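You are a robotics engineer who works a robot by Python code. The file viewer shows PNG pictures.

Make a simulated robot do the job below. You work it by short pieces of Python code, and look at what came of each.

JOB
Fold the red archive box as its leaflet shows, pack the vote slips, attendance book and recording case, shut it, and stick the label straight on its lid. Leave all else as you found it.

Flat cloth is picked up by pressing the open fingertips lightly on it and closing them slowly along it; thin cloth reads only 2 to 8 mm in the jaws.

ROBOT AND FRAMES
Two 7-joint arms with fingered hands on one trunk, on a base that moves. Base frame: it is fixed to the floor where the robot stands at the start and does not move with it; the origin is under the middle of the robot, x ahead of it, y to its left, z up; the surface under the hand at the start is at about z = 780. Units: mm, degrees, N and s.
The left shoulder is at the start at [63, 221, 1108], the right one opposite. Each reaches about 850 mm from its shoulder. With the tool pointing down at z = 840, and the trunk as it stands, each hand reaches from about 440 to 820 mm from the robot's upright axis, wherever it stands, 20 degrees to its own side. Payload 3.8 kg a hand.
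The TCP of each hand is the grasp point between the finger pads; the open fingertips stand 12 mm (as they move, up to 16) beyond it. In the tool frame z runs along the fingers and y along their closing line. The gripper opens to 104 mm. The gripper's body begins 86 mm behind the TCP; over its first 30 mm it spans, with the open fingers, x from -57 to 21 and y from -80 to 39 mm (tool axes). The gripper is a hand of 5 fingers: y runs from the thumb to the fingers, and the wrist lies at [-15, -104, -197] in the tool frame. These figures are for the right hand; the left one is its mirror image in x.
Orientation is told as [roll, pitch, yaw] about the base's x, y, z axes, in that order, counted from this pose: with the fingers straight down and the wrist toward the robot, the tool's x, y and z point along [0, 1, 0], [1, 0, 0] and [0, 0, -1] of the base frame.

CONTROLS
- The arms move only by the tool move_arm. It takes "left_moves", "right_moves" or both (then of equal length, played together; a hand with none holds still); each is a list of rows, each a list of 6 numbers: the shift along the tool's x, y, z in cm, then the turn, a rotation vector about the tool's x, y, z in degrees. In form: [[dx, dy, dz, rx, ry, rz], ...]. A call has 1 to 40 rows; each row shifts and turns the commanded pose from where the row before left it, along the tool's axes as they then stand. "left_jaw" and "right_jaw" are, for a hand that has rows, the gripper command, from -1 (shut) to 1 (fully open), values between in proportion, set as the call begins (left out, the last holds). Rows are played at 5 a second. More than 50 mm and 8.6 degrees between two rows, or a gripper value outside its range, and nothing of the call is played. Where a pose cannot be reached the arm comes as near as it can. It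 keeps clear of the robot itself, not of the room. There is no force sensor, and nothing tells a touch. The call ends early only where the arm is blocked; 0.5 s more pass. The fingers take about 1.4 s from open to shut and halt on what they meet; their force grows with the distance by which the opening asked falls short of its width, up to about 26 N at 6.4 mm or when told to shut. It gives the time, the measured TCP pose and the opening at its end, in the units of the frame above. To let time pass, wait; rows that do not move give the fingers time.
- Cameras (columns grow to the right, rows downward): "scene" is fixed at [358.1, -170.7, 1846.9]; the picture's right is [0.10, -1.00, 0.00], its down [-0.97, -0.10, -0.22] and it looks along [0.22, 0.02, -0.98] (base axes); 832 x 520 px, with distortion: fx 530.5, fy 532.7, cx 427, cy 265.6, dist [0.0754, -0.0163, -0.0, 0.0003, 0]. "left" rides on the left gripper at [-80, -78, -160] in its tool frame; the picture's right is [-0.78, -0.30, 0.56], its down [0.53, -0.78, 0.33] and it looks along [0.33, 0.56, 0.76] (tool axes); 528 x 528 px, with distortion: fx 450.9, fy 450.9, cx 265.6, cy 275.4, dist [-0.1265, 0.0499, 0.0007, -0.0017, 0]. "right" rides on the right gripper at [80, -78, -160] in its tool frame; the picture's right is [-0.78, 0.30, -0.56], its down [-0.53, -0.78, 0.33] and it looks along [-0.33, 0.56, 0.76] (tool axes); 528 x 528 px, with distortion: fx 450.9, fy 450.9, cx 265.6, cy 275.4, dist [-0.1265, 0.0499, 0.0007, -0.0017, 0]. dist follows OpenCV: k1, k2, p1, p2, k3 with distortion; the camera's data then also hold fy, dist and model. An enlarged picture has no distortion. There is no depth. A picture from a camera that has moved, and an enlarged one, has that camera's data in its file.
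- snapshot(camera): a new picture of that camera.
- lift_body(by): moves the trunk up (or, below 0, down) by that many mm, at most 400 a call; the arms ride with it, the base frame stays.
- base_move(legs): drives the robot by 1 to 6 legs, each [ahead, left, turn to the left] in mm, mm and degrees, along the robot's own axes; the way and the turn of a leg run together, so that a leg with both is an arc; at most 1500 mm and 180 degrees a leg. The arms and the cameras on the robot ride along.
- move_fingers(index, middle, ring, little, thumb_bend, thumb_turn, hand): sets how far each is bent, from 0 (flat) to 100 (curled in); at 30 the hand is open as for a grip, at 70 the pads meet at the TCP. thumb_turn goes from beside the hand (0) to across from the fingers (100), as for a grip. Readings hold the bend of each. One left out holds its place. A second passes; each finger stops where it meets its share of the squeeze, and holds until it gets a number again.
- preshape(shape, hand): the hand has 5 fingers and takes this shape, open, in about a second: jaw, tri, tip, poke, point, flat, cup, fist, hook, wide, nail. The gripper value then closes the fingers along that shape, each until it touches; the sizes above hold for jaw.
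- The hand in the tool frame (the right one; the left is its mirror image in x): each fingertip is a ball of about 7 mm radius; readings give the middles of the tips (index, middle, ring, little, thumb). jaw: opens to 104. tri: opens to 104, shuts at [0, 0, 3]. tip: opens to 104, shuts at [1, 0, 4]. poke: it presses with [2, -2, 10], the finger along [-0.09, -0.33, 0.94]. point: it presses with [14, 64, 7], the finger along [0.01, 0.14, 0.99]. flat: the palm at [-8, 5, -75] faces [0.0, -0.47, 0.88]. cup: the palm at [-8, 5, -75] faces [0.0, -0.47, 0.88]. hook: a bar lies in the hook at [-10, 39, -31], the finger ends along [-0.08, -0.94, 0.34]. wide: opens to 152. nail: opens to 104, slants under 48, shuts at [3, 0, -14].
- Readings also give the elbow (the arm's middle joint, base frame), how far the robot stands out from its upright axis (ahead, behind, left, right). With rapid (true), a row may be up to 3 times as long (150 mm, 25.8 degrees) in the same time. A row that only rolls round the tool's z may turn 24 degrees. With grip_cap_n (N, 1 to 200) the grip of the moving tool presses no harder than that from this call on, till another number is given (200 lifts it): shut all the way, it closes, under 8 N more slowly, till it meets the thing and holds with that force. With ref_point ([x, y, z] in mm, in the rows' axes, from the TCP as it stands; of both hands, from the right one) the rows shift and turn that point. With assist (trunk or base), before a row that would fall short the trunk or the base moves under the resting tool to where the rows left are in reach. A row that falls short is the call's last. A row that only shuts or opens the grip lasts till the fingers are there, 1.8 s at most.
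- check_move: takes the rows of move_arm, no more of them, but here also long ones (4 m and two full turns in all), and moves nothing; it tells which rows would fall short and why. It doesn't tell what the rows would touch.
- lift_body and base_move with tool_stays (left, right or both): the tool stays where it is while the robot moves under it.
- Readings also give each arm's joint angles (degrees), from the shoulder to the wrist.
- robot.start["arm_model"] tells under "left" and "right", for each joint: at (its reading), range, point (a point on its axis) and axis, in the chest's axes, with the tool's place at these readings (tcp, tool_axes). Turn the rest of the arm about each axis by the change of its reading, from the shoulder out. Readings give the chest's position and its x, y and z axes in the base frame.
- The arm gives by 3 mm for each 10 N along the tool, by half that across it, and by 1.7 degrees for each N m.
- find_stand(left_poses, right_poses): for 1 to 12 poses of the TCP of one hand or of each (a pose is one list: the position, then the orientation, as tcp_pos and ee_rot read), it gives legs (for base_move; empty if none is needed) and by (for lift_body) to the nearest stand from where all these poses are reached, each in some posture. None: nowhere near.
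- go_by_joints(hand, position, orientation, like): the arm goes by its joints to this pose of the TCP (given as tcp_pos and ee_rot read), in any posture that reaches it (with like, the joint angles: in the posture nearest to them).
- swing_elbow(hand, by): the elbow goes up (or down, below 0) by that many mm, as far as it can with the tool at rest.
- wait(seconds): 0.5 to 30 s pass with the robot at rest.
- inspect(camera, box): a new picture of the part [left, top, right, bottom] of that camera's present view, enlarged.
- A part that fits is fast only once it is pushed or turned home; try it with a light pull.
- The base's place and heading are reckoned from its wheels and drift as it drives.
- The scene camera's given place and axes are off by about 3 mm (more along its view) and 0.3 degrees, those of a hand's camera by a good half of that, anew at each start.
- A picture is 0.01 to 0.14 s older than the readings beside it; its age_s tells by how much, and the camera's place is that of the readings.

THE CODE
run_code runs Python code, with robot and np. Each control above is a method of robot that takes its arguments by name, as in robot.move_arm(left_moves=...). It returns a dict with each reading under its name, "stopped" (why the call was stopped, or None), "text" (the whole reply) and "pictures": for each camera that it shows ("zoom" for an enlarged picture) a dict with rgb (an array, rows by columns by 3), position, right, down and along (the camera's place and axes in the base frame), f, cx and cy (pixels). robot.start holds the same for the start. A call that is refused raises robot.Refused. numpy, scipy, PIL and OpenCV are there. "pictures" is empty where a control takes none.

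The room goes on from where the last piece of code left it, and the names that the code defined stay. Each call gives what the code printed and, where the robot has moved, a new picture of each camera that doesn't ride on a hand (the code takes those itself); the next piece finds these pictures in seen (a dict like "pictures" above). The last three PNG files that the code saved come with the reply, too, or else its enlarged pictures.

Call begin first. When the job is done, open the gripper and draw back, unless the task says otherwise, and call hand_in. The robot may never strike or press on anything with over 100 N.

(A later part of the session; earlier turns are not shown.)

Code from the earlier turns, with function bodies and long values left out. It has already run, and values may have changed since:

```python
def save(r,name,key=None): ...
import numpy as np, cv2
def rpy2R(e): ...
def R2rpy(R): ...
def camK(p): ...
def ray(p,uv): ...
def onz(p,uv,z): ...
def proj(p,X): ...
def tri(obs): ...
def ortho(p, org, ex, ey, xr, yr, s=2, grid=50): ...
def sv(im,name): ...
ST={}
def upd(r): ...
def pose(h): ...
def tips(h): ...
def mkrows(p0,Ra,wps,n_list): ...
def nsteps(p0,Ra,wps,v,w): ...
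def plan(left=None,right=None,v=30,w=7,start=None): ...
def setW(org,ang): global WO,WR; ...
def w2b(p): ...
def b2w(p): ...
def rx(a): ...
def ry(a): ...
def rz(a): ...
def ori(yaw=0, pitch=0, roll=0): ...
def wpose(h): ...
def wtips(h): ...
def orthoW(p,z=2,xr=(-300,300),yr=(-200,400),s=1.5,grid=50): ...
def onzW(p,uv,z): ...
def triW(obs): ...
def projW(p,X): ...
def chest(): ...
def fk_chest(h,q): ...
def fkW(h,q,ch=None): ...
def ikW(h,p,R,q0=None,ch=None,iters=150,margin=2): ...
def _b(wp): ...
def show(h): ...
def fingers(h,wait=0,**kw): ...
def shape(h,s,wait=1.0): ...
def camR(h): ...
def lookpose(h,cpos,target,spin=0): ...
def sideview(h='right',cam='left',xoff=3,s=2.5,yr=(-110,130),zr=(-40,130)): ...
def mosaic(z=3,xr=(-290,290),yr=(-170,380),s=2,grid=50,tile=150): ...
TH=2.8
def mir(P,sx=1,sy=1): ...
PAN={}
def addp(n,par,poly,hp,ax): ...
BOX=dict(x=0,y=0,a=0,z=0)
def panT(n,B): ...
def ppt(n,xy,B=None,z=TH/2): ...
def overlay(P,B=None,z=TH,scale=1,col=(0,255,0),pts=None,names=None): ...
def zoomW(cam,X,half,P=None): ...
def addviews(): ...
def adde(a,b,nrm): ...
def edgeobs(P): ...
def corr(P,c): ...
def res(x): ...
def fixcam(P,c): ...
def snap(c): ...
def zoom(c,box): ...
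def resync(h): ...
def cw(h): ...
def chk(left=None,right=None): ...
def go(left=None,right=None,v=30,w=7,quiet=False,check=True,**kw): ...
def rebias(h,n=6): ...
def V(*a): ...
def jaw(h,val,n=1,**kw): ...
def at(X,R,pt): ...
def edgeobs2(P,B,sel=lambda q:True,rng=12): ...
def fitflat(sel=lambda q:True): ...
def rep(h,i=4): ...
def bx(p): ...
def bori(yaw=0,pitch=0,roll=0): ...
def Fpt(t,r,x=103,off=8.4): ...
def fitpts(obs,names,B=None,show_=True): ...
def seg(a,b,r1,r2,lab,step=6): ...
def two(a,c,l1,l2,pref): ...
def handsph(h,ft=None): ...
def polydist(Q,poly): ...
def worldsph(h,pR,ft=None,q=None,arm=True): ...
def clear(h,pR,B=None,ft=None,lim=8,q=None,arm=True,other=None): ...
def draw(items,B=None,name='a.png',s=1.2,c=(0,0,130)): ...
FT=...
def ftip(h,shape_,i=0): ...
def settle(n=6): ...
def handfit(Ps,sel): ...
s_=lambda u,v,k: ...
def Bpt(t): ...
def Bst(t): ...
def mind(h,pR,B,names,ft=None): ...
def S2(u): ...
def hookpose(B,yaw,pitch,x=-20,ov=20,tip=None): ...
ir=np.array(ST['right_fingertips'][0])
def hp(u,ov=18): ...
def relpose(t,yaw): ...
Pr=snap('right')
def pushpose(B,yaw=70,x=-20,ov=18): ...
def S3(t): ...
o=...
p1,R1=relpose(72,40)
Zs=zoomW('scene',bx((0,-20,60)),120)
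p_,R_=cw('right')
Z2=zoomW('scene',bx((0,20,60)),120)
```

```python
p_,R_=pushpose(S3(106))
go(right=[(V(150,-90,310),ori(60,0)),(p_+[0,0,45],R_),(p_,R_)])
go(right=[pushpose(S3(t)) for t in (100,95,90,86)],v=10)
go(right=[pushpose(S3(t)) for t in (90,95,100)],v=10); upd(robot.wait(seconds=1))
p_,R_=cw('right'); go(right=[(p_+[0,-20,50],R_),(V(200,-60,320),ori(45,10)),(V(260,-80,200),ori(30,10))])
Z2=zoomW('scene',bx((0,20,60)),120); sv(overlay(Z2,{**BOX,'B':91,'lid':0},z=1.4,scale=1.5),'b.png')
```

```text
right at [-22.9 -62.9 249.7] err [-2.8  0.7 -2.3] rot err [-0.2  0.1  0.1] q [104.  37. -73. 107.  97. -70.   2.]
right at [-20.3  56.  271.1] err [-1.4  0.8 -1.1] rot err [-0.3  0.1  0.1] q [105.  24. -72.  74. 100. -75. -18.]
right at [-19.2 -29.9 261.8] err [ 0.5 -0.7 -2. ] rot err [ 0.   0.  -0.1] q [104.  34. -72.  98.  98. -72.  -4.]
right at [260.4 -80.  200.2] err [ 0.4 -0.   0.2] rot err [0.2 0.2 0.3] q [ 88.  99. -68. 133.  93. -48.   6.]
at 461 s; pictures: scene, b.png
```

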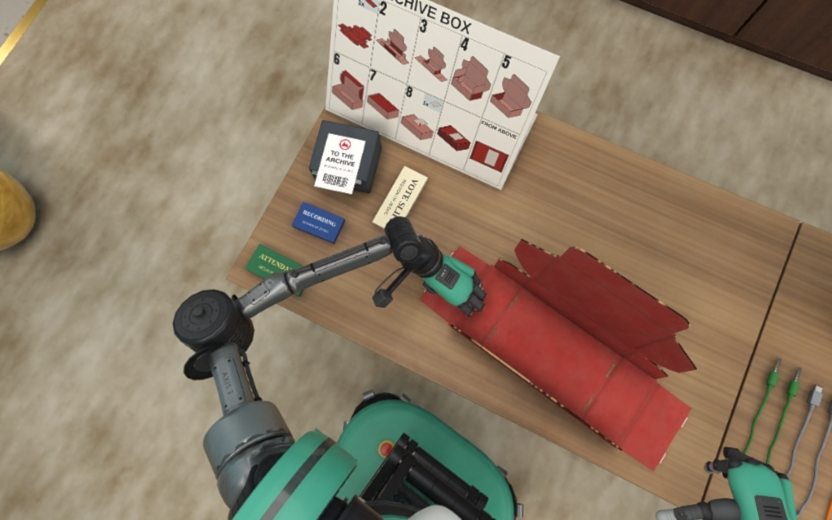

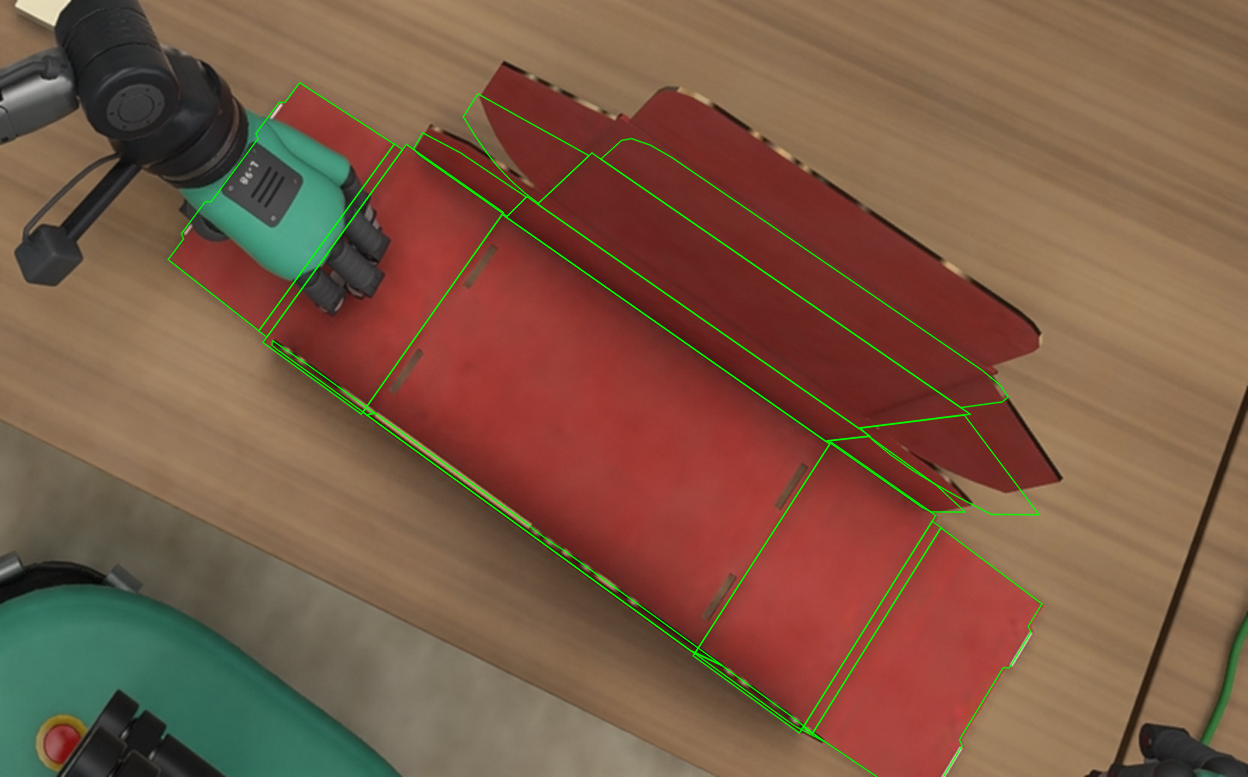

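```python
p1,R1=relpose(76,40)
go(right=[(V(150,-20,340),ori(45,5)),(p1+[0,0,70],R1)]); go(right=(p1,R1),v=15)
go(right=[relpose(82,44),relpose(86,46),relpose(90.5,48)],v=8); upd(robot.wait(seconds=0.5))
go(right=[relpose(82,44)],v=10)
p_,R_=cw('right'); go(right=[(p_+[0,0,50],R_),(V(200,-20,320),ori(45,10)),(V(260,-80,200),ori(30,10))])
Z2=zoomW('scene',bx((0,20,60)),120); sv(overlay(Z2,{**BOX,'B':90.5,'lid':0},z=1.4,scale=1.5),'b.png')
```

```text
right at [-27.5 114.4 329.9] err [-1.1 -0.8 -1.2] rot err [-0.2 -0.1  0.1] q [113.  18. -74.  67.  85. -72.  11.]
right at [-26.8 114.3 259.6] err [-0.4 -0.8 -1.5] rot err [-0.1 -0.1  0.1] q [105.  22. -76.  75.  80. -65.  14.]
right at [-30.1  45.1 271.5] err [-2.6  0.2  0.7] rot err [ 0.  -0.3 -0. ] q [106.  30. -74.  91.  84. -68.  16.]
right at [-27.8  85.9 267.2] err [-0.9 -0.1  0.3] rot err [-0.  -0.1  0.1] q [105.  25. -75.  82.  82. -67.  14.]
right at [259.  -80.4 201.5] err [-1.  -0.4  1.5] rot err [ 0.  -0.1  0.1] q [ 87.  98. -67. 133.  93. -49.   7.]
at 474 s; pictures: scene, b.png
```

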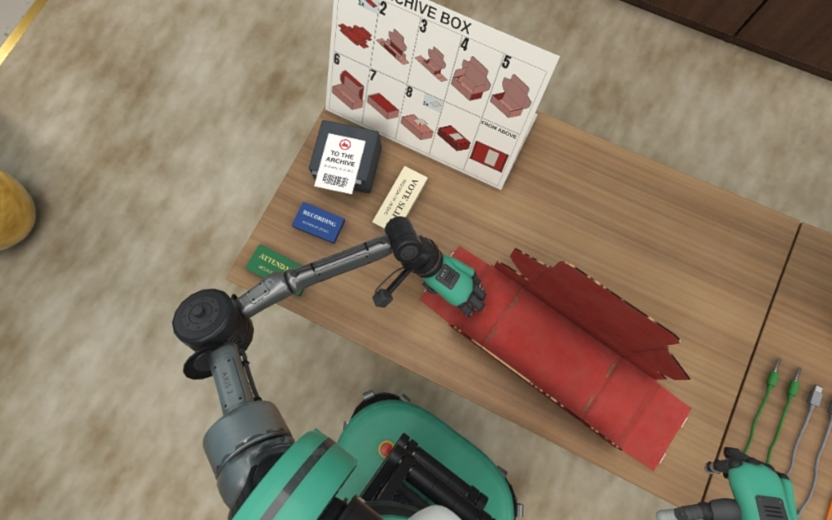

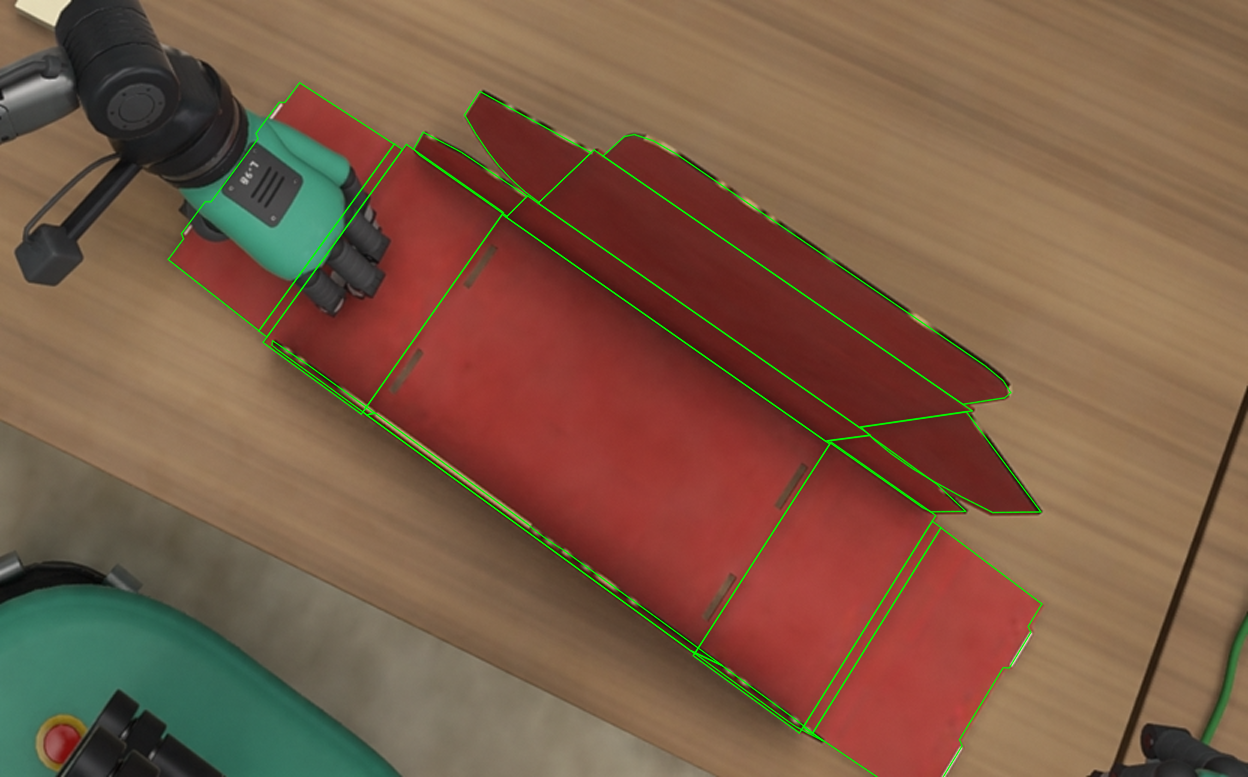

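```python
BOX.update(B=90.3,lid=0,DR=12)
def earpt(n,phi,r=54,hz=48,off=8.4):
    sx=1 if n[2]=='R' else -1; sy=1 if n[1]=='B' else -1
    B={**BOX,n:phi}
    return ppt(n,(sx*(116.3+r),sy*(75.5+hz)),B,TH/2-off),B
HL=(bx((-52,-8,7.5)),bori(-90)); oth=worldsph('left',HL,FT['jaw']); print(clear('left',HL,BOX,FT['jaw'],lim=15))
print('front right')
for phi,ya,pi in((-15,20,5),(0,20,5),(45,30,5),(90,40,5),(115,45,5),(138,45,5)):
    X,B=earpt('eFR',phi,52,50); B['eFR']=max(phi,0); B['F']=90; print(phi,X,clear('right',at(X,bori(ya,pi),ftip('right','poke')),B,FT['poke'],other=oth,lim=10))
print('back right')
PT=[FT['point'][0]]+FT['poke'][1:]
for phi,ya,pi in((-15,85,10),(0,85,10),(25,80,10),(50,70,5),(90,50,0),(115,40,0),(138,30,0)):
    X,B=earpt('eBR',phi,54,48); B['eBR']=max(phi,0); B['eFR']=95; print(phi,X,clear('right',at(X,bori(ya,pi),ftip('right','point')),B,PT,other=oth,lim=10))
```

```text
base/middle3:-6 base/index3:-5 base/thumb3:-4 table/middle3:-4 base/ring3:-2 table/index3:-2 table/thumb3:-2 SL/thumb3:0 table/ring3:0  q[59, 36, -57, 97, 83, -71, -44]
front right
-15 [ 165.4 -142.2   50. ] eFR/middle2:8 eFR/middle1:9  q[109, 82, -118, 142, 45, -49, 56] SHORT 19 mm 5 deg
0 [ 169.4 -129.    50.8] eFR/index2:0 eFR/index3:0  q[95, 83, -104, 142, 43, -50, 55] SHORT 12 mm 3 deg
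45 [160.5 -89.8  53.2] eFR/index2:-2 eFR/index3:-2  q[74, 79, -79, 136, 50, -47, 40]
90 [126.4 -68.3  54.5] eFR/index2:-3 eFR/index3:-3 eFR/thumb2:2 eFR/thumb3:3  q[75, 71, -78, 129, 59, -46, 26]
115 [103.6 -69.4  54.4] eFR/index2:-3 eFR/index3:-3 eFR/thumb2:-3 eFR/thumb3:-3  q[76, 67, -78, 128, 61, -46, 21]
138 [ 84.9 -78.9  53.8] eFR/thumb2:-4 eFR/thumb3:-4 eFR/index2:-3 eFR/index3:-3  q[75, 65, -79, 129, 57, -48, 26]
back right
-15 [169.2  55.2  49.5]   q[80, 49, -74, 62, 125, -72, -82]
0 [173.1  41.5  49.4] eBR/index2:0 eBR/index3:0  q[79, 52, -75, 67, 125, -71, -81]
25 [171.3  17.9  49.3] eBR/index3:0 eBR/index2:2  q[77, 61, -76, 81, 125, -63, -75]
50 [159.8  -2.7  49.2] eBR/index3:0 eBR/index2:4  q[77, 69, -77, 98, 113, -53, -54]
90 [126.9 -20.4  49.1] eBR/index3:0 eBR/index2:5  q[77, 73, -77, 118, 82, -47, -6]
115 [103.3 -18.7  49.1] eBR/index3:0 eBR/index2:5  q[76, 70, -78, 124, 66, -50, 19]
138 [84.1 -8.4 49.2] eBR/index3:0 eFR/thumb2:0 eFR/thumb3:0 eBR/index2:6  q[76, 65, -78, 126, 53, -57, 39]
at 474 s; pictures: none, as the robot has not moved
```

```python
go(left=(bx((-219,-34,120)),bori(-85)),v=20)
r=upd(robot.base_move(legs=[[-50,0,0]])); print(r['stopped'],r['robot x, y, heading'])
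resync('left'); resync('right')
shape('left','jaw',0); shape('right','poke',1.5)
settle()
P=fitflat(lambda q:abs(q[1])<76)
Ps=[]
for a,ya in ((V(-250,-110,150),-20),(V(-290,-60,150),-60),(V(-270,-30,140),-30)):
    go(left=(a,ori(ya)),right=(a*[-1,1,1],ori(-ya)),quiet=True); Ps+=[snap('left'),snap('right')]
hx=handfit(Ps,lambda q:abs(q[1])<76)
print(ST['right_fingertips'])
for phi,ya,pi in((-15,35,0),(0,35,0),(45,45,0),(90,55,0),(115,60,0),(138,65,0)):
    X,B=earpt('eFR',phi,52,47,9); B['eFR']=max(phi,0); B['F']=90; print(phi,X,clear('right',at(X,bori(ya,pi),ftip('right','poke')),B,FT['poke'],other=oth,lim=10))
for phi,ya,pi in((-15,78,5),(0,78,5),(25,75,5),(50,70,5),(90,50,0),(115,40,0),(138,30,0)):
    X,B=earpt('eBR',phi,54,48); B['eBR']=max(phi,0); B['eFR']=0; print(phi,X,clear('right',at(X,bori(ya,pi),ftip('right','point')),B,PT,other=oth,lim=10))
sv(np.hstack([overlay(Ps[2],z=1.4),overlay(Ps[3],z=1.4)]),'a.png')
```

```text
left at [-219.3  -70.9  122.6] err [-2.   1.5  2.6] rot err [0.2 0.1 0.1] q [ 58.  64. -40. 109. 104. -80. -49.]
None [-12.5, -128.4, -30.1]
right at [ 259.3 -130.6  207.5] err [-2.5 -3.4  0.8] rot err [ 0.1 -0.  -0. ] q [ 87.  98. -66. 133.  94. -50.   7.]
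left bias [ 1.  -0.3 -0.5  0.1  0.  -0. ] sd [0.3 1.  0.5 0.  0.  0. ]
right bias [-1.3 -3.3  0.1  0.1 -0.  -0. ] sd [0.7 0.4 0.6 0.  0.  0. ]
box [2.36, -40.43, -0.53] 38 0.11
hand fit [3.02, -41.38, -0.64] 135 0.74
[[3.3, 1.6, 2.5], [-9.1, -4.1, -46.9], [-24.6, -8.0, -55.5], [-36.9, -8.4, -61.7], [5.3, -3.2, -41.3]]
-15 [ 165.6 -142.4   47. ] eFR/middle2:1 eFR/middle1:4  q[76, 78, -80, 133, 60, -50, 28]
0 [ 169.8 -129.3   47.8] eFR/index2:-2 eFR/index3:0 eFR/middle2:6 eFR/middle3:7 eFR/index1:10  q[77, 77, -79, 130, 62, -49, 26]
45 [161.3 -89.9  50.2] eFR/index2:-4 eFR/index3:-3  q[78, 69, -78, 119, 75, -49, 6]
90 [127.4 -68.1  51.5] eFR/index2:-5 eFR/index3:-5 eFR/thumb2:4 eFR/thumb3:5  q[80, 60, -78, 110, 82, -51, -7]
115 [104.6 -68.9  51.4] eFR/index2:-5 eFR/index3:-5 eFR/thumb2:-1 eFR/thumb3:-1  q[80, 57, -78, 109, 84, -52, -11]
138 [ 85.7 -78.2  50.8] eFR/thumb2:-6 eFR/index2:-5 eFR/index3:-5 eFR/thumb3:-5  q[80, 54, -78, 108, 86, -53, -14]
-15 [169.5  55.4  49.5]   q[82, 41, -70, 53, 114, -73, -75]
0 [173.4  41.6  49.4] eBR/index2:-1 eBR/index3:-1  q[81, 45, -70, 59, 115, -72, -73]
25 [171.7  18.   49.3] eBR/index3:0 eBR/index2:2  q[78, 53, -71, 72, 115, -66, -66]
50 [160.2  -2.6  49.2] eBR/index3:0 eBR/index2:4  q[77, 59, -72, 85, 112, -58, -56]
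90 [127.3 -20.3  49.1] eBR/index3:0 eBR/index2:5  q[79, 65, -77, 107, 86, -49, -11]
115 [103.7 -18.6  49.1] eBR/index3:0 eBR/index2:5  q[80, 64, -79, 113, 71, -50, 13]
138 [84.5 -8.3 49.2] eBR/index3:0 eBR/index2:6  q[80, 59, -80, 116, 58, -55, 33]
at 499 s; pictures: scene, a.png
```

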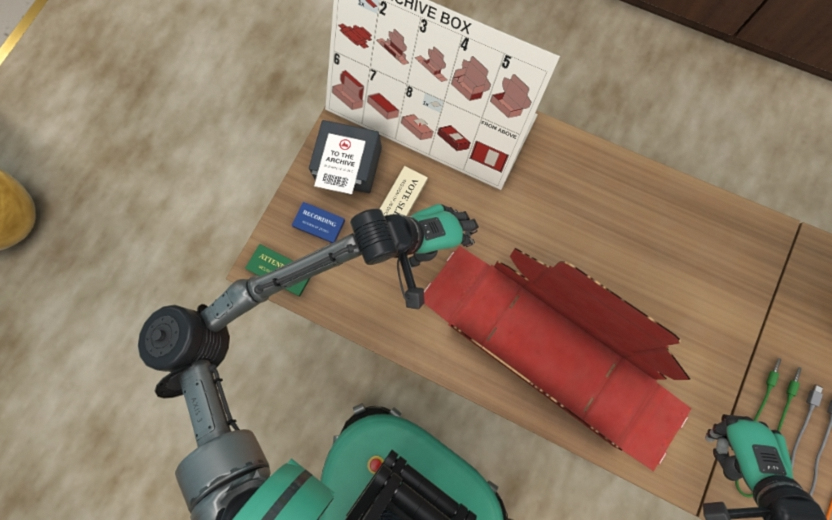

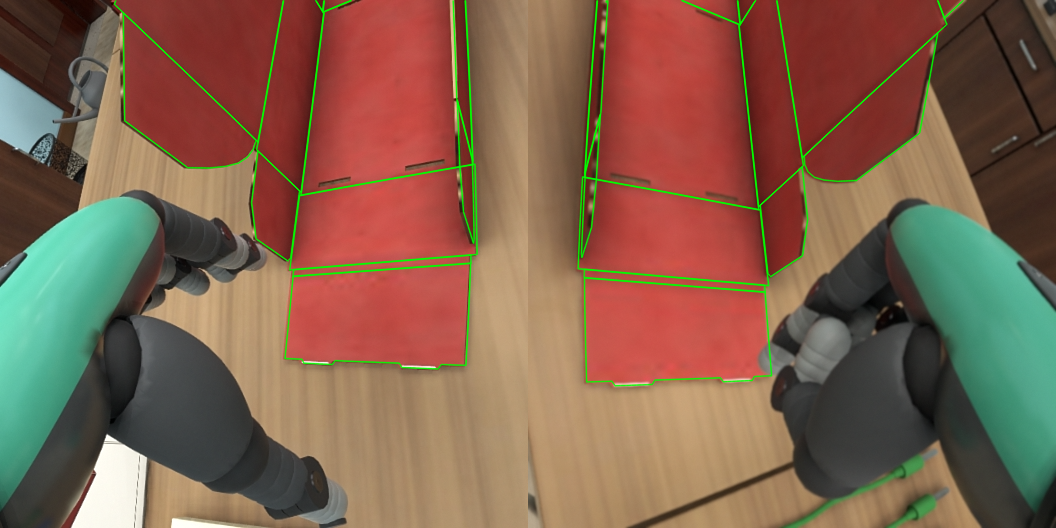

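```python
fingers('right',index=30,wait=0.5); print(ST['right_fingertips']); ir=np.array(ST['right_fingertips'][0])
go(left=[(bx((-200,-10,110)),bori(-90)),(bx((-50,-10,110)),bori(-90))],right=[(V(280,-100,130),ori(45)),(V(280,-130,110),ori(55))])
go(left=(bx((-50,-10,25)),bori(-90)),v=20); go(left=(bx((-50,-10,7.5)),bori(-90)),v=5)
oth=worldsph('left',cw('left'))
def earpose(h,n,phi,tab,tip,r=54,hz=48):
    ph=[t[0] for t in tab]; s=1 if h=='right' else -1
    F0=BOX['F']; BOX['F']=90; X,B=earpt(n,phi,r,hz); BOX['F']=F0; B[n]=max(phi,0)
    return at(X,bori(s*np.interp(phi,ph,[t[1] for t in tab]),np.interp(phi,ph,[t[2] for t in tab])),tip),B
tabF=[(-20,55,0),(0,55,0),(45,65,0),(90,75,0),(140,85,0)]
tabB=[(-20,78,5),(0,78,5),(25,75,5),(50,70,5),(90,50,0),(115,40,0),(140,30,0)]
for phi in (-20,0,45,90,115,138):
    pR,B=earpose('right','eFR',phi,tabF,ir); print(phi,clear('right',pR,B,other=oth,lim=10))
pR,B=earpose('right','eFR',-20,tabF,ir)
go(right=[(pR[0]+[10,0,40],pR[1]),pR])
go(right=[earpose('right','eFR',t,tabF,ir)[0] for t in (-5,10,25,40,55,70,85,100,115,128,138)],v=8); rep('right',0)
Za=zoomW('scene',bx((70,0,40)),80); sv(overlay(Za,{**BOX,'F':90,'eFR':136},z=1.4,scale=1.3),'a.png')
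go(right=[earpose('right','eFR',t,tabF,ir)[0] for t in (125,110,95,80,65)],v=10)
Zb=zoomW('scene',bx((70,0,40)),80); sv(overlay(Zb,{**BOX,'F':90,'eFR':95},z=1.4,scale=1.3),'b.png')
sv(overlay(snap('left'),{**BOX,'F':90,'eFR':95},z=1.4,scale=1.5),'c.png')
```

```text
[[6.3, 59.2, 2.9], [-9.1, -4.1, -46.9], [-24.6, -8.0, -55.5], [-36.9, -8.4, -61.7], [5.3, -3.2, -41.3]]
left at [-47.5 -50.5 111.1] err [ 0.3 -0.6  1.1] rot err [-0.1 -0.1  0.2] q [ 72.  31. -53.  89.  89. -82. -42.]
right at [ 277.8 -129.9  110.5] err [-2.2  0.1  0.5] rot err [0.  0.2 0.1] q [ 79.  90. -71. 118. 108. -55. -33.]
left at [-47.7 -51.5  25.6] err [ 0.  -1.5  0.6] rot err [-0.2 -0.2  0.2] q [ 65.  31. -56.  86.  86. -74. -49.]
left at [-46.  -49.9  12.8] err [1.7 0.1 5.3] rot err [ 0.1 -1.   0.3] q [ 63.  30. -56.  85.  86. -72. -50.]
-20   q[73, 89, -77, 130, 91, -43, -18]
0 eFR/index3:0 eFR/index2:4  q[74, 87, -77, 126, 93, -44, -20]
45 eFR/index3:0 eFR/index2:5  q[76, 75, -75, 112, 102, -52, -37]
90 eFR/index3:0 eFR/index2:5  q[77, 64, -74, 102, 105, -59, -46]
115 eFR/index3:0 eFR/index2:4  q[78, 59, -74, 99, 105, -61, -48]
138 eFR/index3:0 eFR/index2:2  q[78, 57, -74, 99, 105, -63, -50]
right at [ 216.  -172.    51.6] err [-1.4  1.1 -0.7] rot err [-0.   0.3  0.1] q [ 72.  89. -76. 130.  91. -43. -18.]
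right at [143.1 -71.7  52.5] err [-0.2  2.5  0.2] rot err [-0.  -0.1 -0. ] q [ 78.  56. -74.  98. 105. -63. -51.]
[-0.2  2.5  0.2 -0.  -0.1 -0. ] [ 82.4 -66.1  51.8] [0.7, 61.0, 0.6]
right at [206.4 -85.9  51.3] err [ 0.1  1.4 -1. ] rot err [-0.1 -0.2  0.1] q [ 76.  69. -74. 106. 103. -56. -41.]
at 526 s; pictures: scene, a.png, b.png, c.png
```

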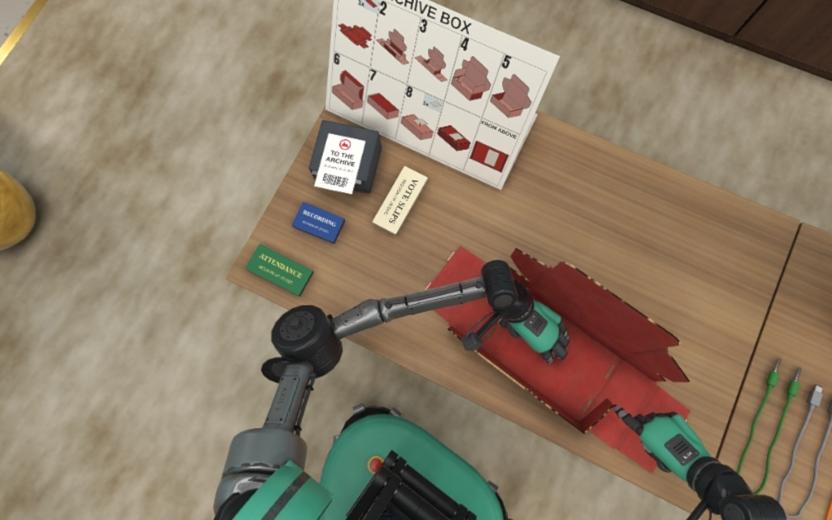

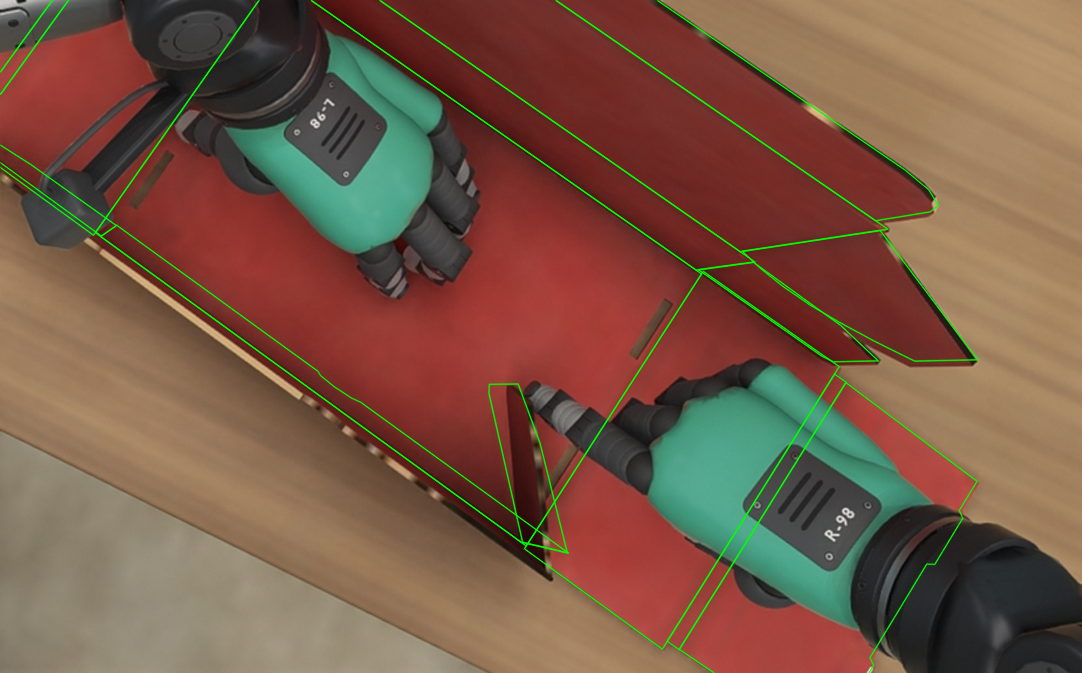

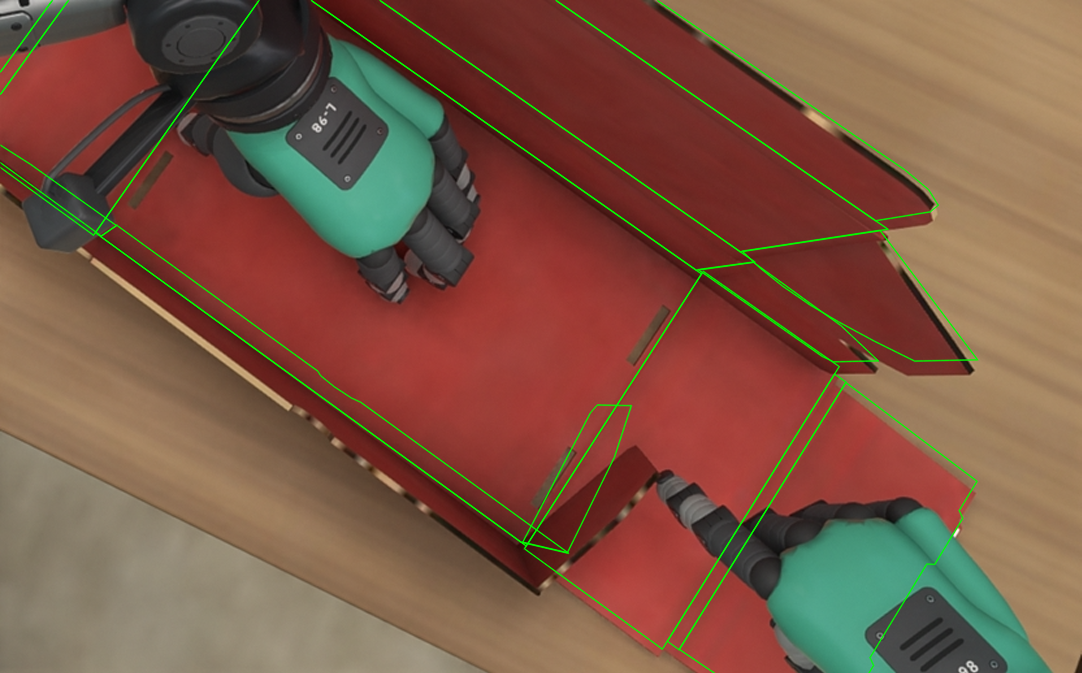

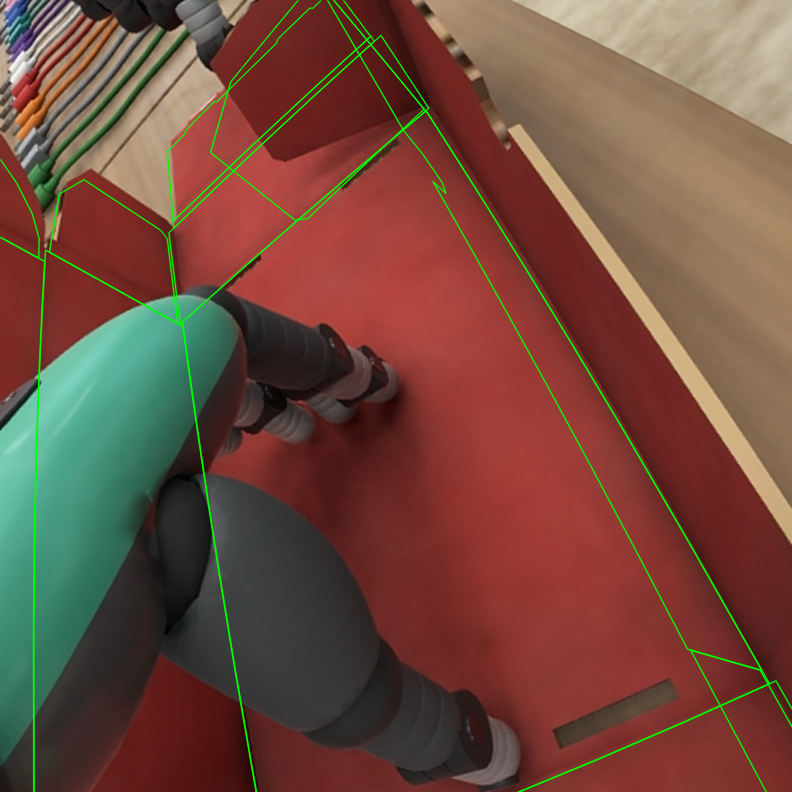

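```python
rep('right',0); print(wpose('left')[0]-cw('left')[0])
P=snap('right'); sv(P,'a.png'); sv(zoomW('right',wtips('right')[0],80,P),'b.png'); sv(zoomW('scene',wtips('right')[0],43),'c.png')
```

```text
[ 0.1  1.4 -1.  -0.1 -0.2  0.1] [150.4 -66.6  49.1] [2.0, 59.3, 2.0]
[ 1.2 -0.8  4.1]
at 529 s; pictures: a.png, b.png, c.png
```

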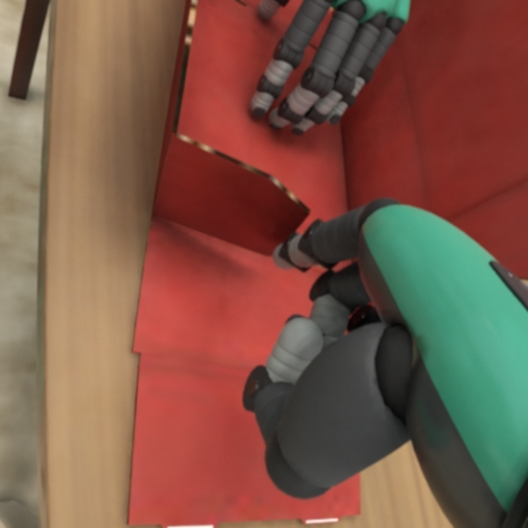

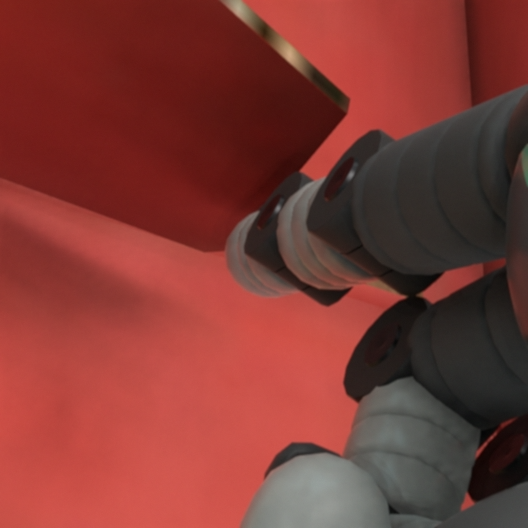

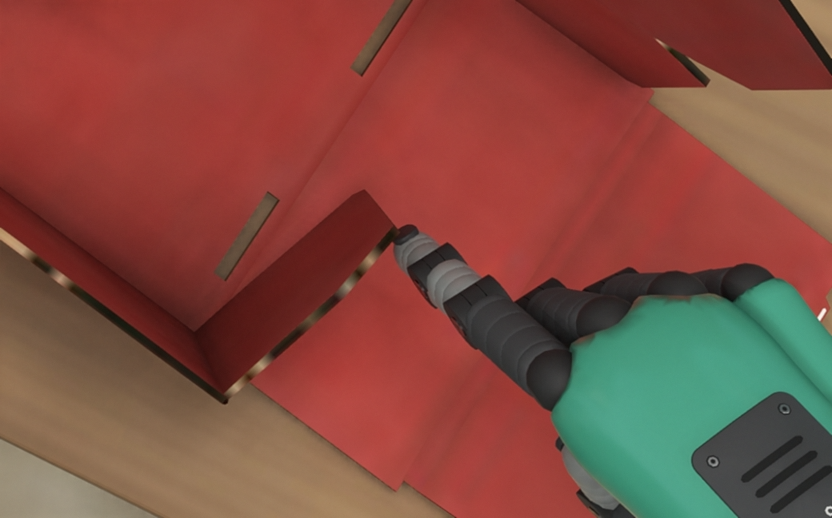

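```python
p_,R_=cw('right'); go(right=[(p_+[-2,22,0],R_),(p_+[10,38,2],R_),(p_+[40,40,5],R_)],v=8); rep('right',0)
P=fitflat(lambda q:abs(q[1])<76)
Zb=zoomW('scene',bx((40,-10,40)),80); sv(overlay(Zb,{**BOX,'F':80,'eFR':90},z=1.4,scale=1.5),'b.png')
Pr=snap('right'); sv(overlay(Pr,{**BOX,'F':80,'eFR':90},z=1.4,scale=2),'c.png')
```

```text
right at [246.9 -45.1  55.2] err [ 0.6  2.2 -2.1] rot err [-0.  -0.1  0.1] q [ 76.  66. -71.  93. 108. -61. -51.]
[ 0.6  2.2 -2.1 -0.  -0.1  0.1] [190.8 -25.8  53.1] [2.0, 59.3, 2.0]
box [2.85, -42.1, -1.18] 41 0.14
at 537 s; pictures: scene, b.png, c.png
```

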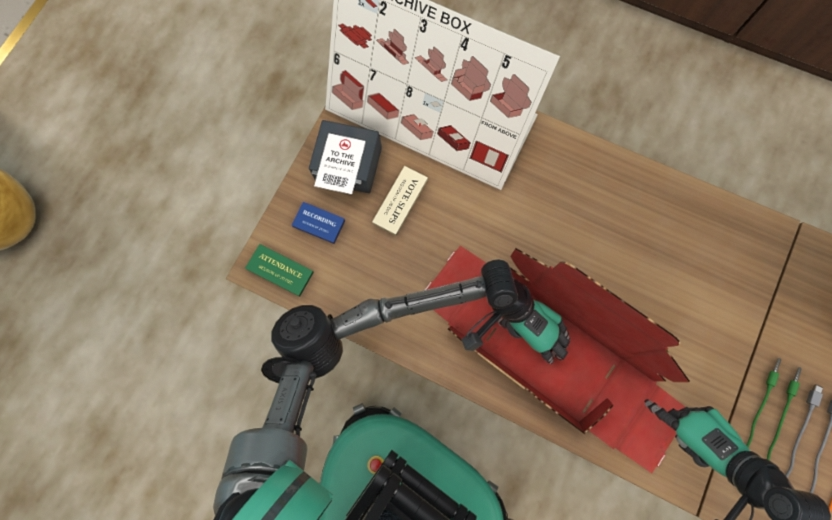

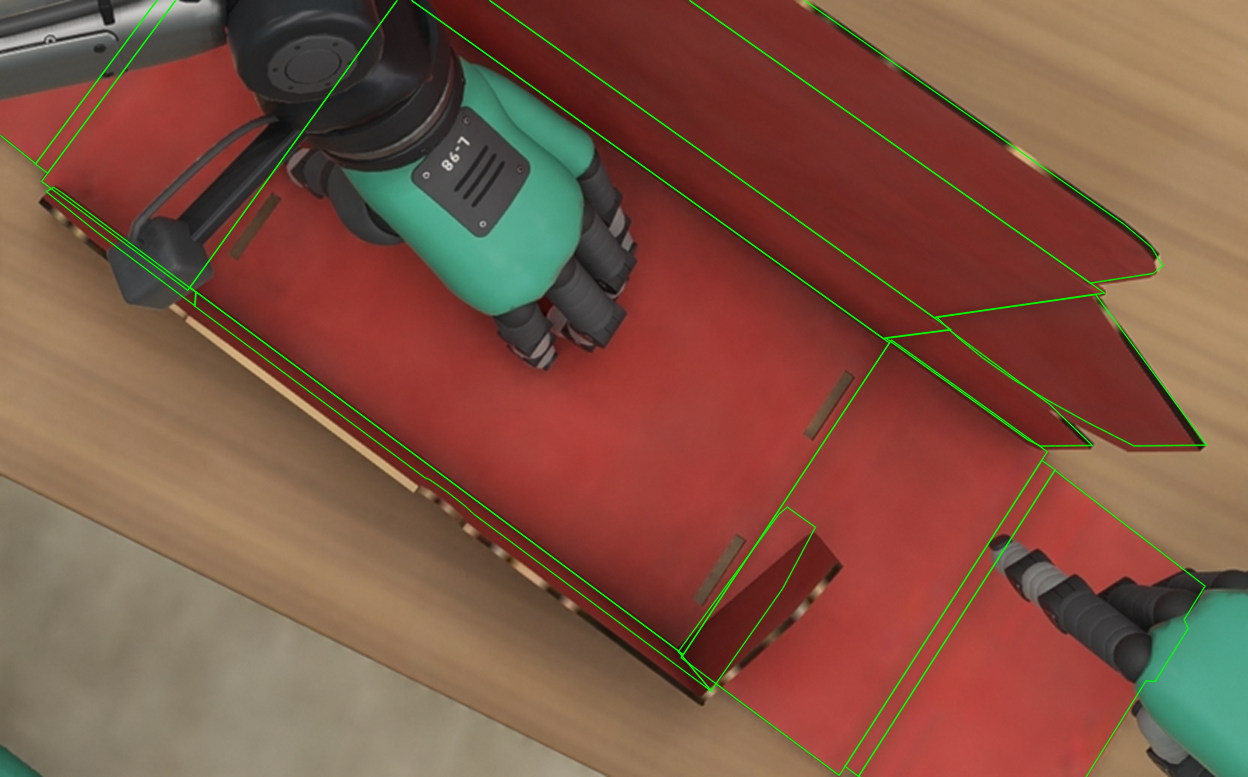

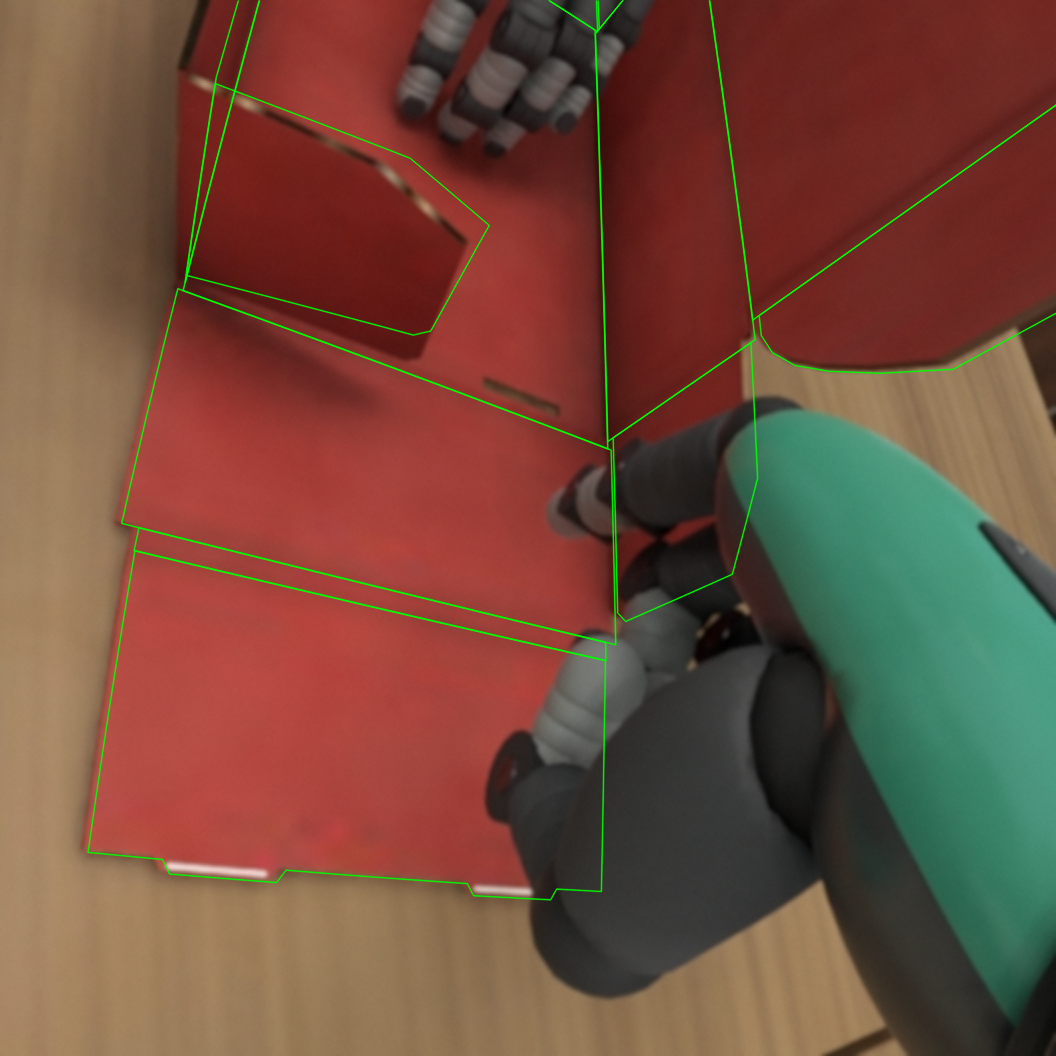

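```python
o=fitpts([(Zb,s_(704,703,1.5),'F',(116.3,-148.3),1.4),(Zb,s_(416,490,1.5),'F',(-11,-148.3),1.4),(Zb,s_(840,566,1.5),'eFR',(187.2,-130.5),1.4),(Pr,s_(466,242,2),'eFR',(187.2,-130.5),1.4)],['F','eFR'],{**BOX,'F':75,'eFR':80}); BOX.update(o)
ir=np.array(ST['right_fingertips'][0])
def earpose(h,n,phi,tab,tip,r=43,hz=22):
    ph=[t[0] for t in tab]; s=1 if h=='right' else -1
    X,B=earpt(n,phi,r,hz); B[n]=max(phi,0)
    return at(X,bori(s*np.interp(phi,ph,[t[1] for t in tab]),np.interp(phi,ph,[t[2] for t in tab])),tip),B
tabF=[(-20,55,8),(0,55,8),(45,65,8),(90,80,8),(140,92,8)]
for phi in (55,75,90,115,140):
    pR,B=earpose('right','eFR',phi,tabF,ir); print(phi,clear('right',pR,B,other=oth,lim=10))
pR,B=earpose('right','eFR',55,tabF,ir)
go(right=[(pR[0]+[20,10,20],pR[1]),pR],v=15)
go(right=[earpose('right','eFR',t,tabF,ir)[0] for t in (70,85,100,115,130,142)],v=6); rep('right',0)
Za=zoomW('scene',bx((70,0,40)),80); sv(overlay(Za,{**BOX,'eFR':140},z=1.4,scale=1.3),'a.png')
go(right=[earpose('right','eFR',t,tabF,ir)[0] for t in (125,110,95,80,65)],v=10)
Zb=zoomW('scene',bx((70,0,40)),80); sv(overlay(Zb,{**BOX,'eFR':100},z=1.4,scale=1.3),'b.png')
```

```text
{'F': 75.3, 'eFR': 78.7} res mm [-0.9  0.5 -0.4  0.1  0.1 -0.1  1.4  0.6]
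55 eFR/index3:0 eFR/index2:5  q[66, 77, -72, 112, 110, -42, -50]
75 eFR/index3:0 eFR/index2:6  q[67, 71, -71, 106, 113, -49, -56]
90 eFR/index3:0 eFR/index2:7  q[68, 67, -71, 102, 114, -54, -61]
115 eFR/index3:0 eFR/index2:7  q[70, 62, -71, 98, 115, -58, -64]
140 eFR/index3:0 eFR/index2:6  q[71, 58, -72, 95, 115, -62, -68]
right at [ 202.7 -115.7   24.4] err [-2.   2.2  0.3] rot err [-0.  -0.1  0.1] q [ 65.  77. -72. 112. 110. -43. -49.]
right at [147.4 -86.9  25.6] err [-1.   3.2  0.8] rot err [ 0.  -0.1  0.1] q [ 73.  58. -73.  96. 116. -61. -68.]
[-1.   3.2  0.8  0.  -0.1  0.1] [ 92.6 -88.9  30.1] [1.1, 54.9, 3.1]
right at [ 199.1 -107.6   26.6] err [-1.1  2.1  1.2] rot err [ 0.2 -0.1  0.2] q [ 68.  74. -72. 109. 112. -46. -53.]
at 550 s; pictures: scene, a.png, b.png
```

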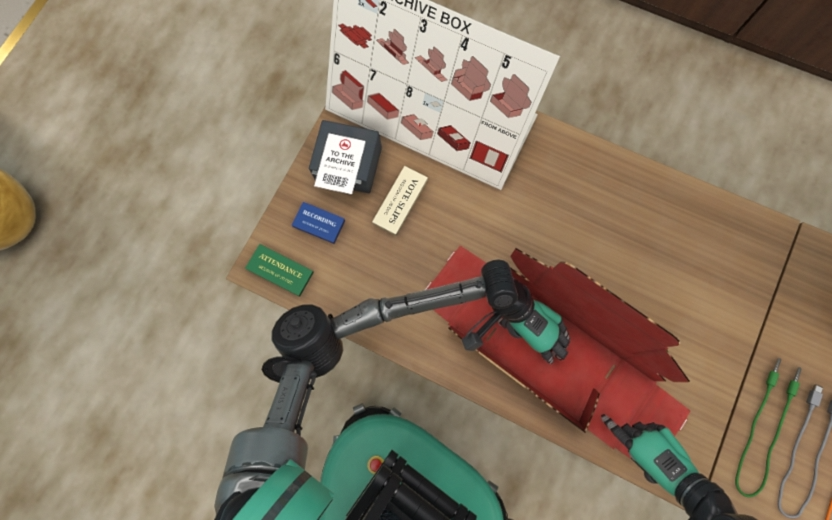

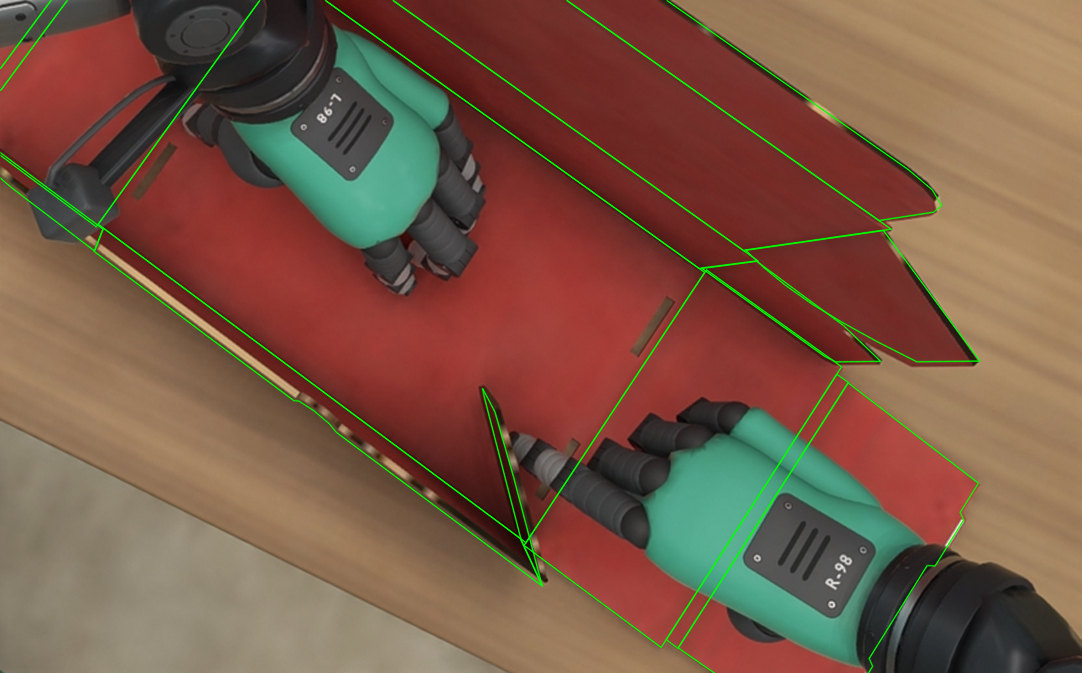

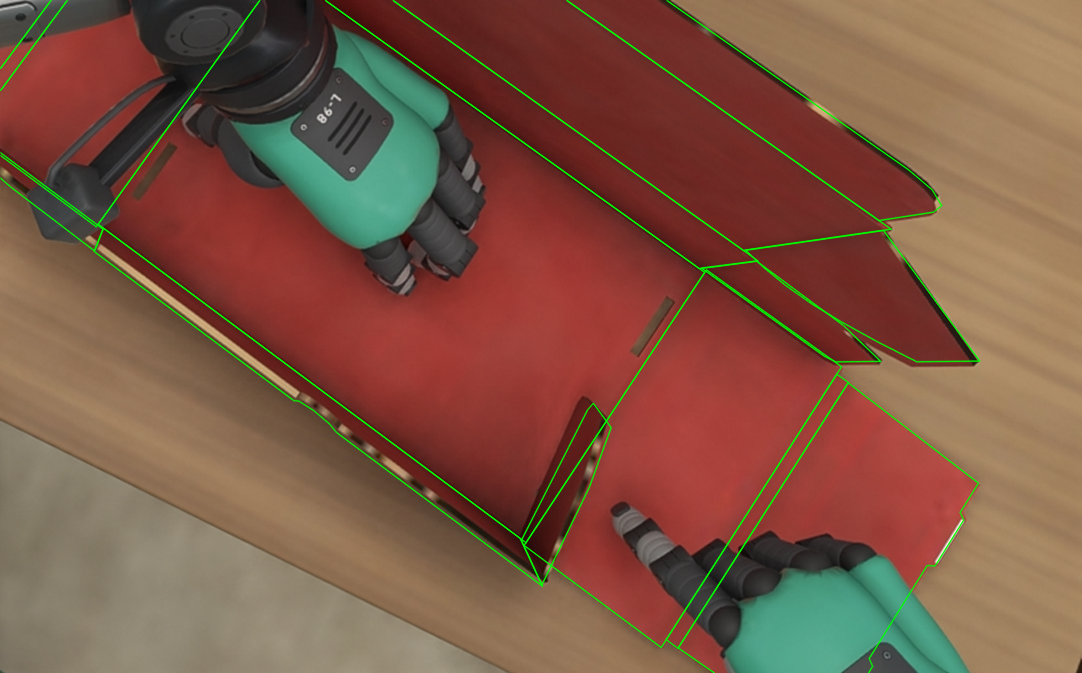

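```python
BOX.update(F=77,eFR=102)
def mincl(h,pR,B,skip=('index3',),skip2=None,other=None,ft=None,arm=False):
    X,r,lab,info=worldsph(h,pR,ft,arm=arm); best=99
    for n,pn in PAN.items():
        R,t=panT(n,B); Q=(X-t)@R; d=np.hypot(polydist(Q[:,:2],pn['poly']),Q[:,2]-TH/2)-r-TH/2
        m=~np.isin(lab,skip)
        if skip2 and n in skip2[0]: m&=~np.isin(lab,skip2[1])
        best=min(best,d[m].min())
    best=min(best,(X[:,2]-r)[~np.isin(lab,skip)].min())
    if other is not None: best=min(best,((np.linalg.norm(X[:,None]-other[0],axis=-1)-other[1]).min(1)-r-10).min())
    return best
import itertools
for phi in (-15,0,30,60,90,115,142):
    X,B=earpt('eBR',phi,45,24); B['eBR']=max(phi,0); res_=[]
    for ya,pi,ro in itertools.product(range(30,100,10),(0,10,20),(-15,0,15)):
        pR=at(X,bori(ya,pi,ro),ir); res_.append((round(mincl('right',pR,B,skip2=(['eBR'],['index2']),other=oth)),ya,pi,ro))
    res_.sort(reverse=True); print(phi,res_[:8],[t for t in res_ if t[2]==10 and t[3]==0][:4])
```

```text
-15 [(17, 90, 0, -15), (16, 90, 10, -15), (14, 90, 20, -15), (14, 80, 0, -15), (12, 80, 10, -15), (11, 70, 0, -15), (9, 80, 20, -15), (7, 70, 10, -15)] [(6, 90, 10, 0), (2, 80, 10, 0), (-2, 70, 10, 0), (-5, 60, 10, 0)]
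0 [(8, 30, 20, 15), (7, 30, 20, 0), (7, 30, 10, 15), (6, 90, 0, -15), (6, 40, 20, 15), (5, 90, 10, -15), (5, 30, 20, -15), (3, 90, 20, -15)] [(3, 30, 10, 0), (-1, 40, 10, 0), (-3, 60, 10, 0), (-3, 50, 10, 0)]
30 [(15, 90, 10, -15), (13, 90, 0, -15), (12, 90, 20, -15), (12, 80, 20, -15), (12, 80, 10, -15), (11, 80, 0, -15), (10, 90, 20, 0), (8, 70, 20, -15)] [(7, 90, 10, 0), (3, 80, 10, 0), (0, 70, 10, 0), (-3, 30, 10, 0)]
60 [(22, 90, 10, -15), (20, 80, 10, -15), (18, 70, 10, -15), (17, 90, 10, 0), (15, 60, 10, -15), (14, 80, 10, 0), (14, 70, 0, -15), (13, 80, 0, -15)] [(17, 90, 10, 0), (14, 80, 10, 0), (11, 70, 10, 0), (7, 60, 10, 0)]
90 [(22, 60, 10, -15), (20, 70, 10, -15), (20, 50, 10, -15), (18, 40, 10, -15), (17, 70, 10, 0), (17, 60, 10, 0), (16, 70, 10, 15), (15, 50, 0, -15)] [(17, 70, 10, 0), (17, 60, 10, 0), (14, 50, 10, 0), (12, 80, 10, 0)]
115 [(22, 50, 10, -15), (22, 40, 10, -15), (20, 50, 10, 0), (20, 30, 10, -15), (18, 60, 10, 15), (18, 40, 10, 0), (16, 40, 0, -15), (16, 30, 0, -15)] [(20, 50, 10, 0), (18, 40, 10, 0), (15, 30, 10, 0), (12, 60, 10, 0)]
142 [(16, 60, 10, 15), (16, 50, 0, 15), (16, 40, 10, -15), (15, 60, 0, 15), (14, 40, 10, 0), (13, 50, 10, 15), (11, 60, 20, -15), (11, 50, 20, -15)] [(14, 40, 10, 0), (8, 50, 10, 0), (2, 30, 10, 0), (-3, 60, 10, 0)]
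at 550 s; pictures: none, as the robot has not moved
```

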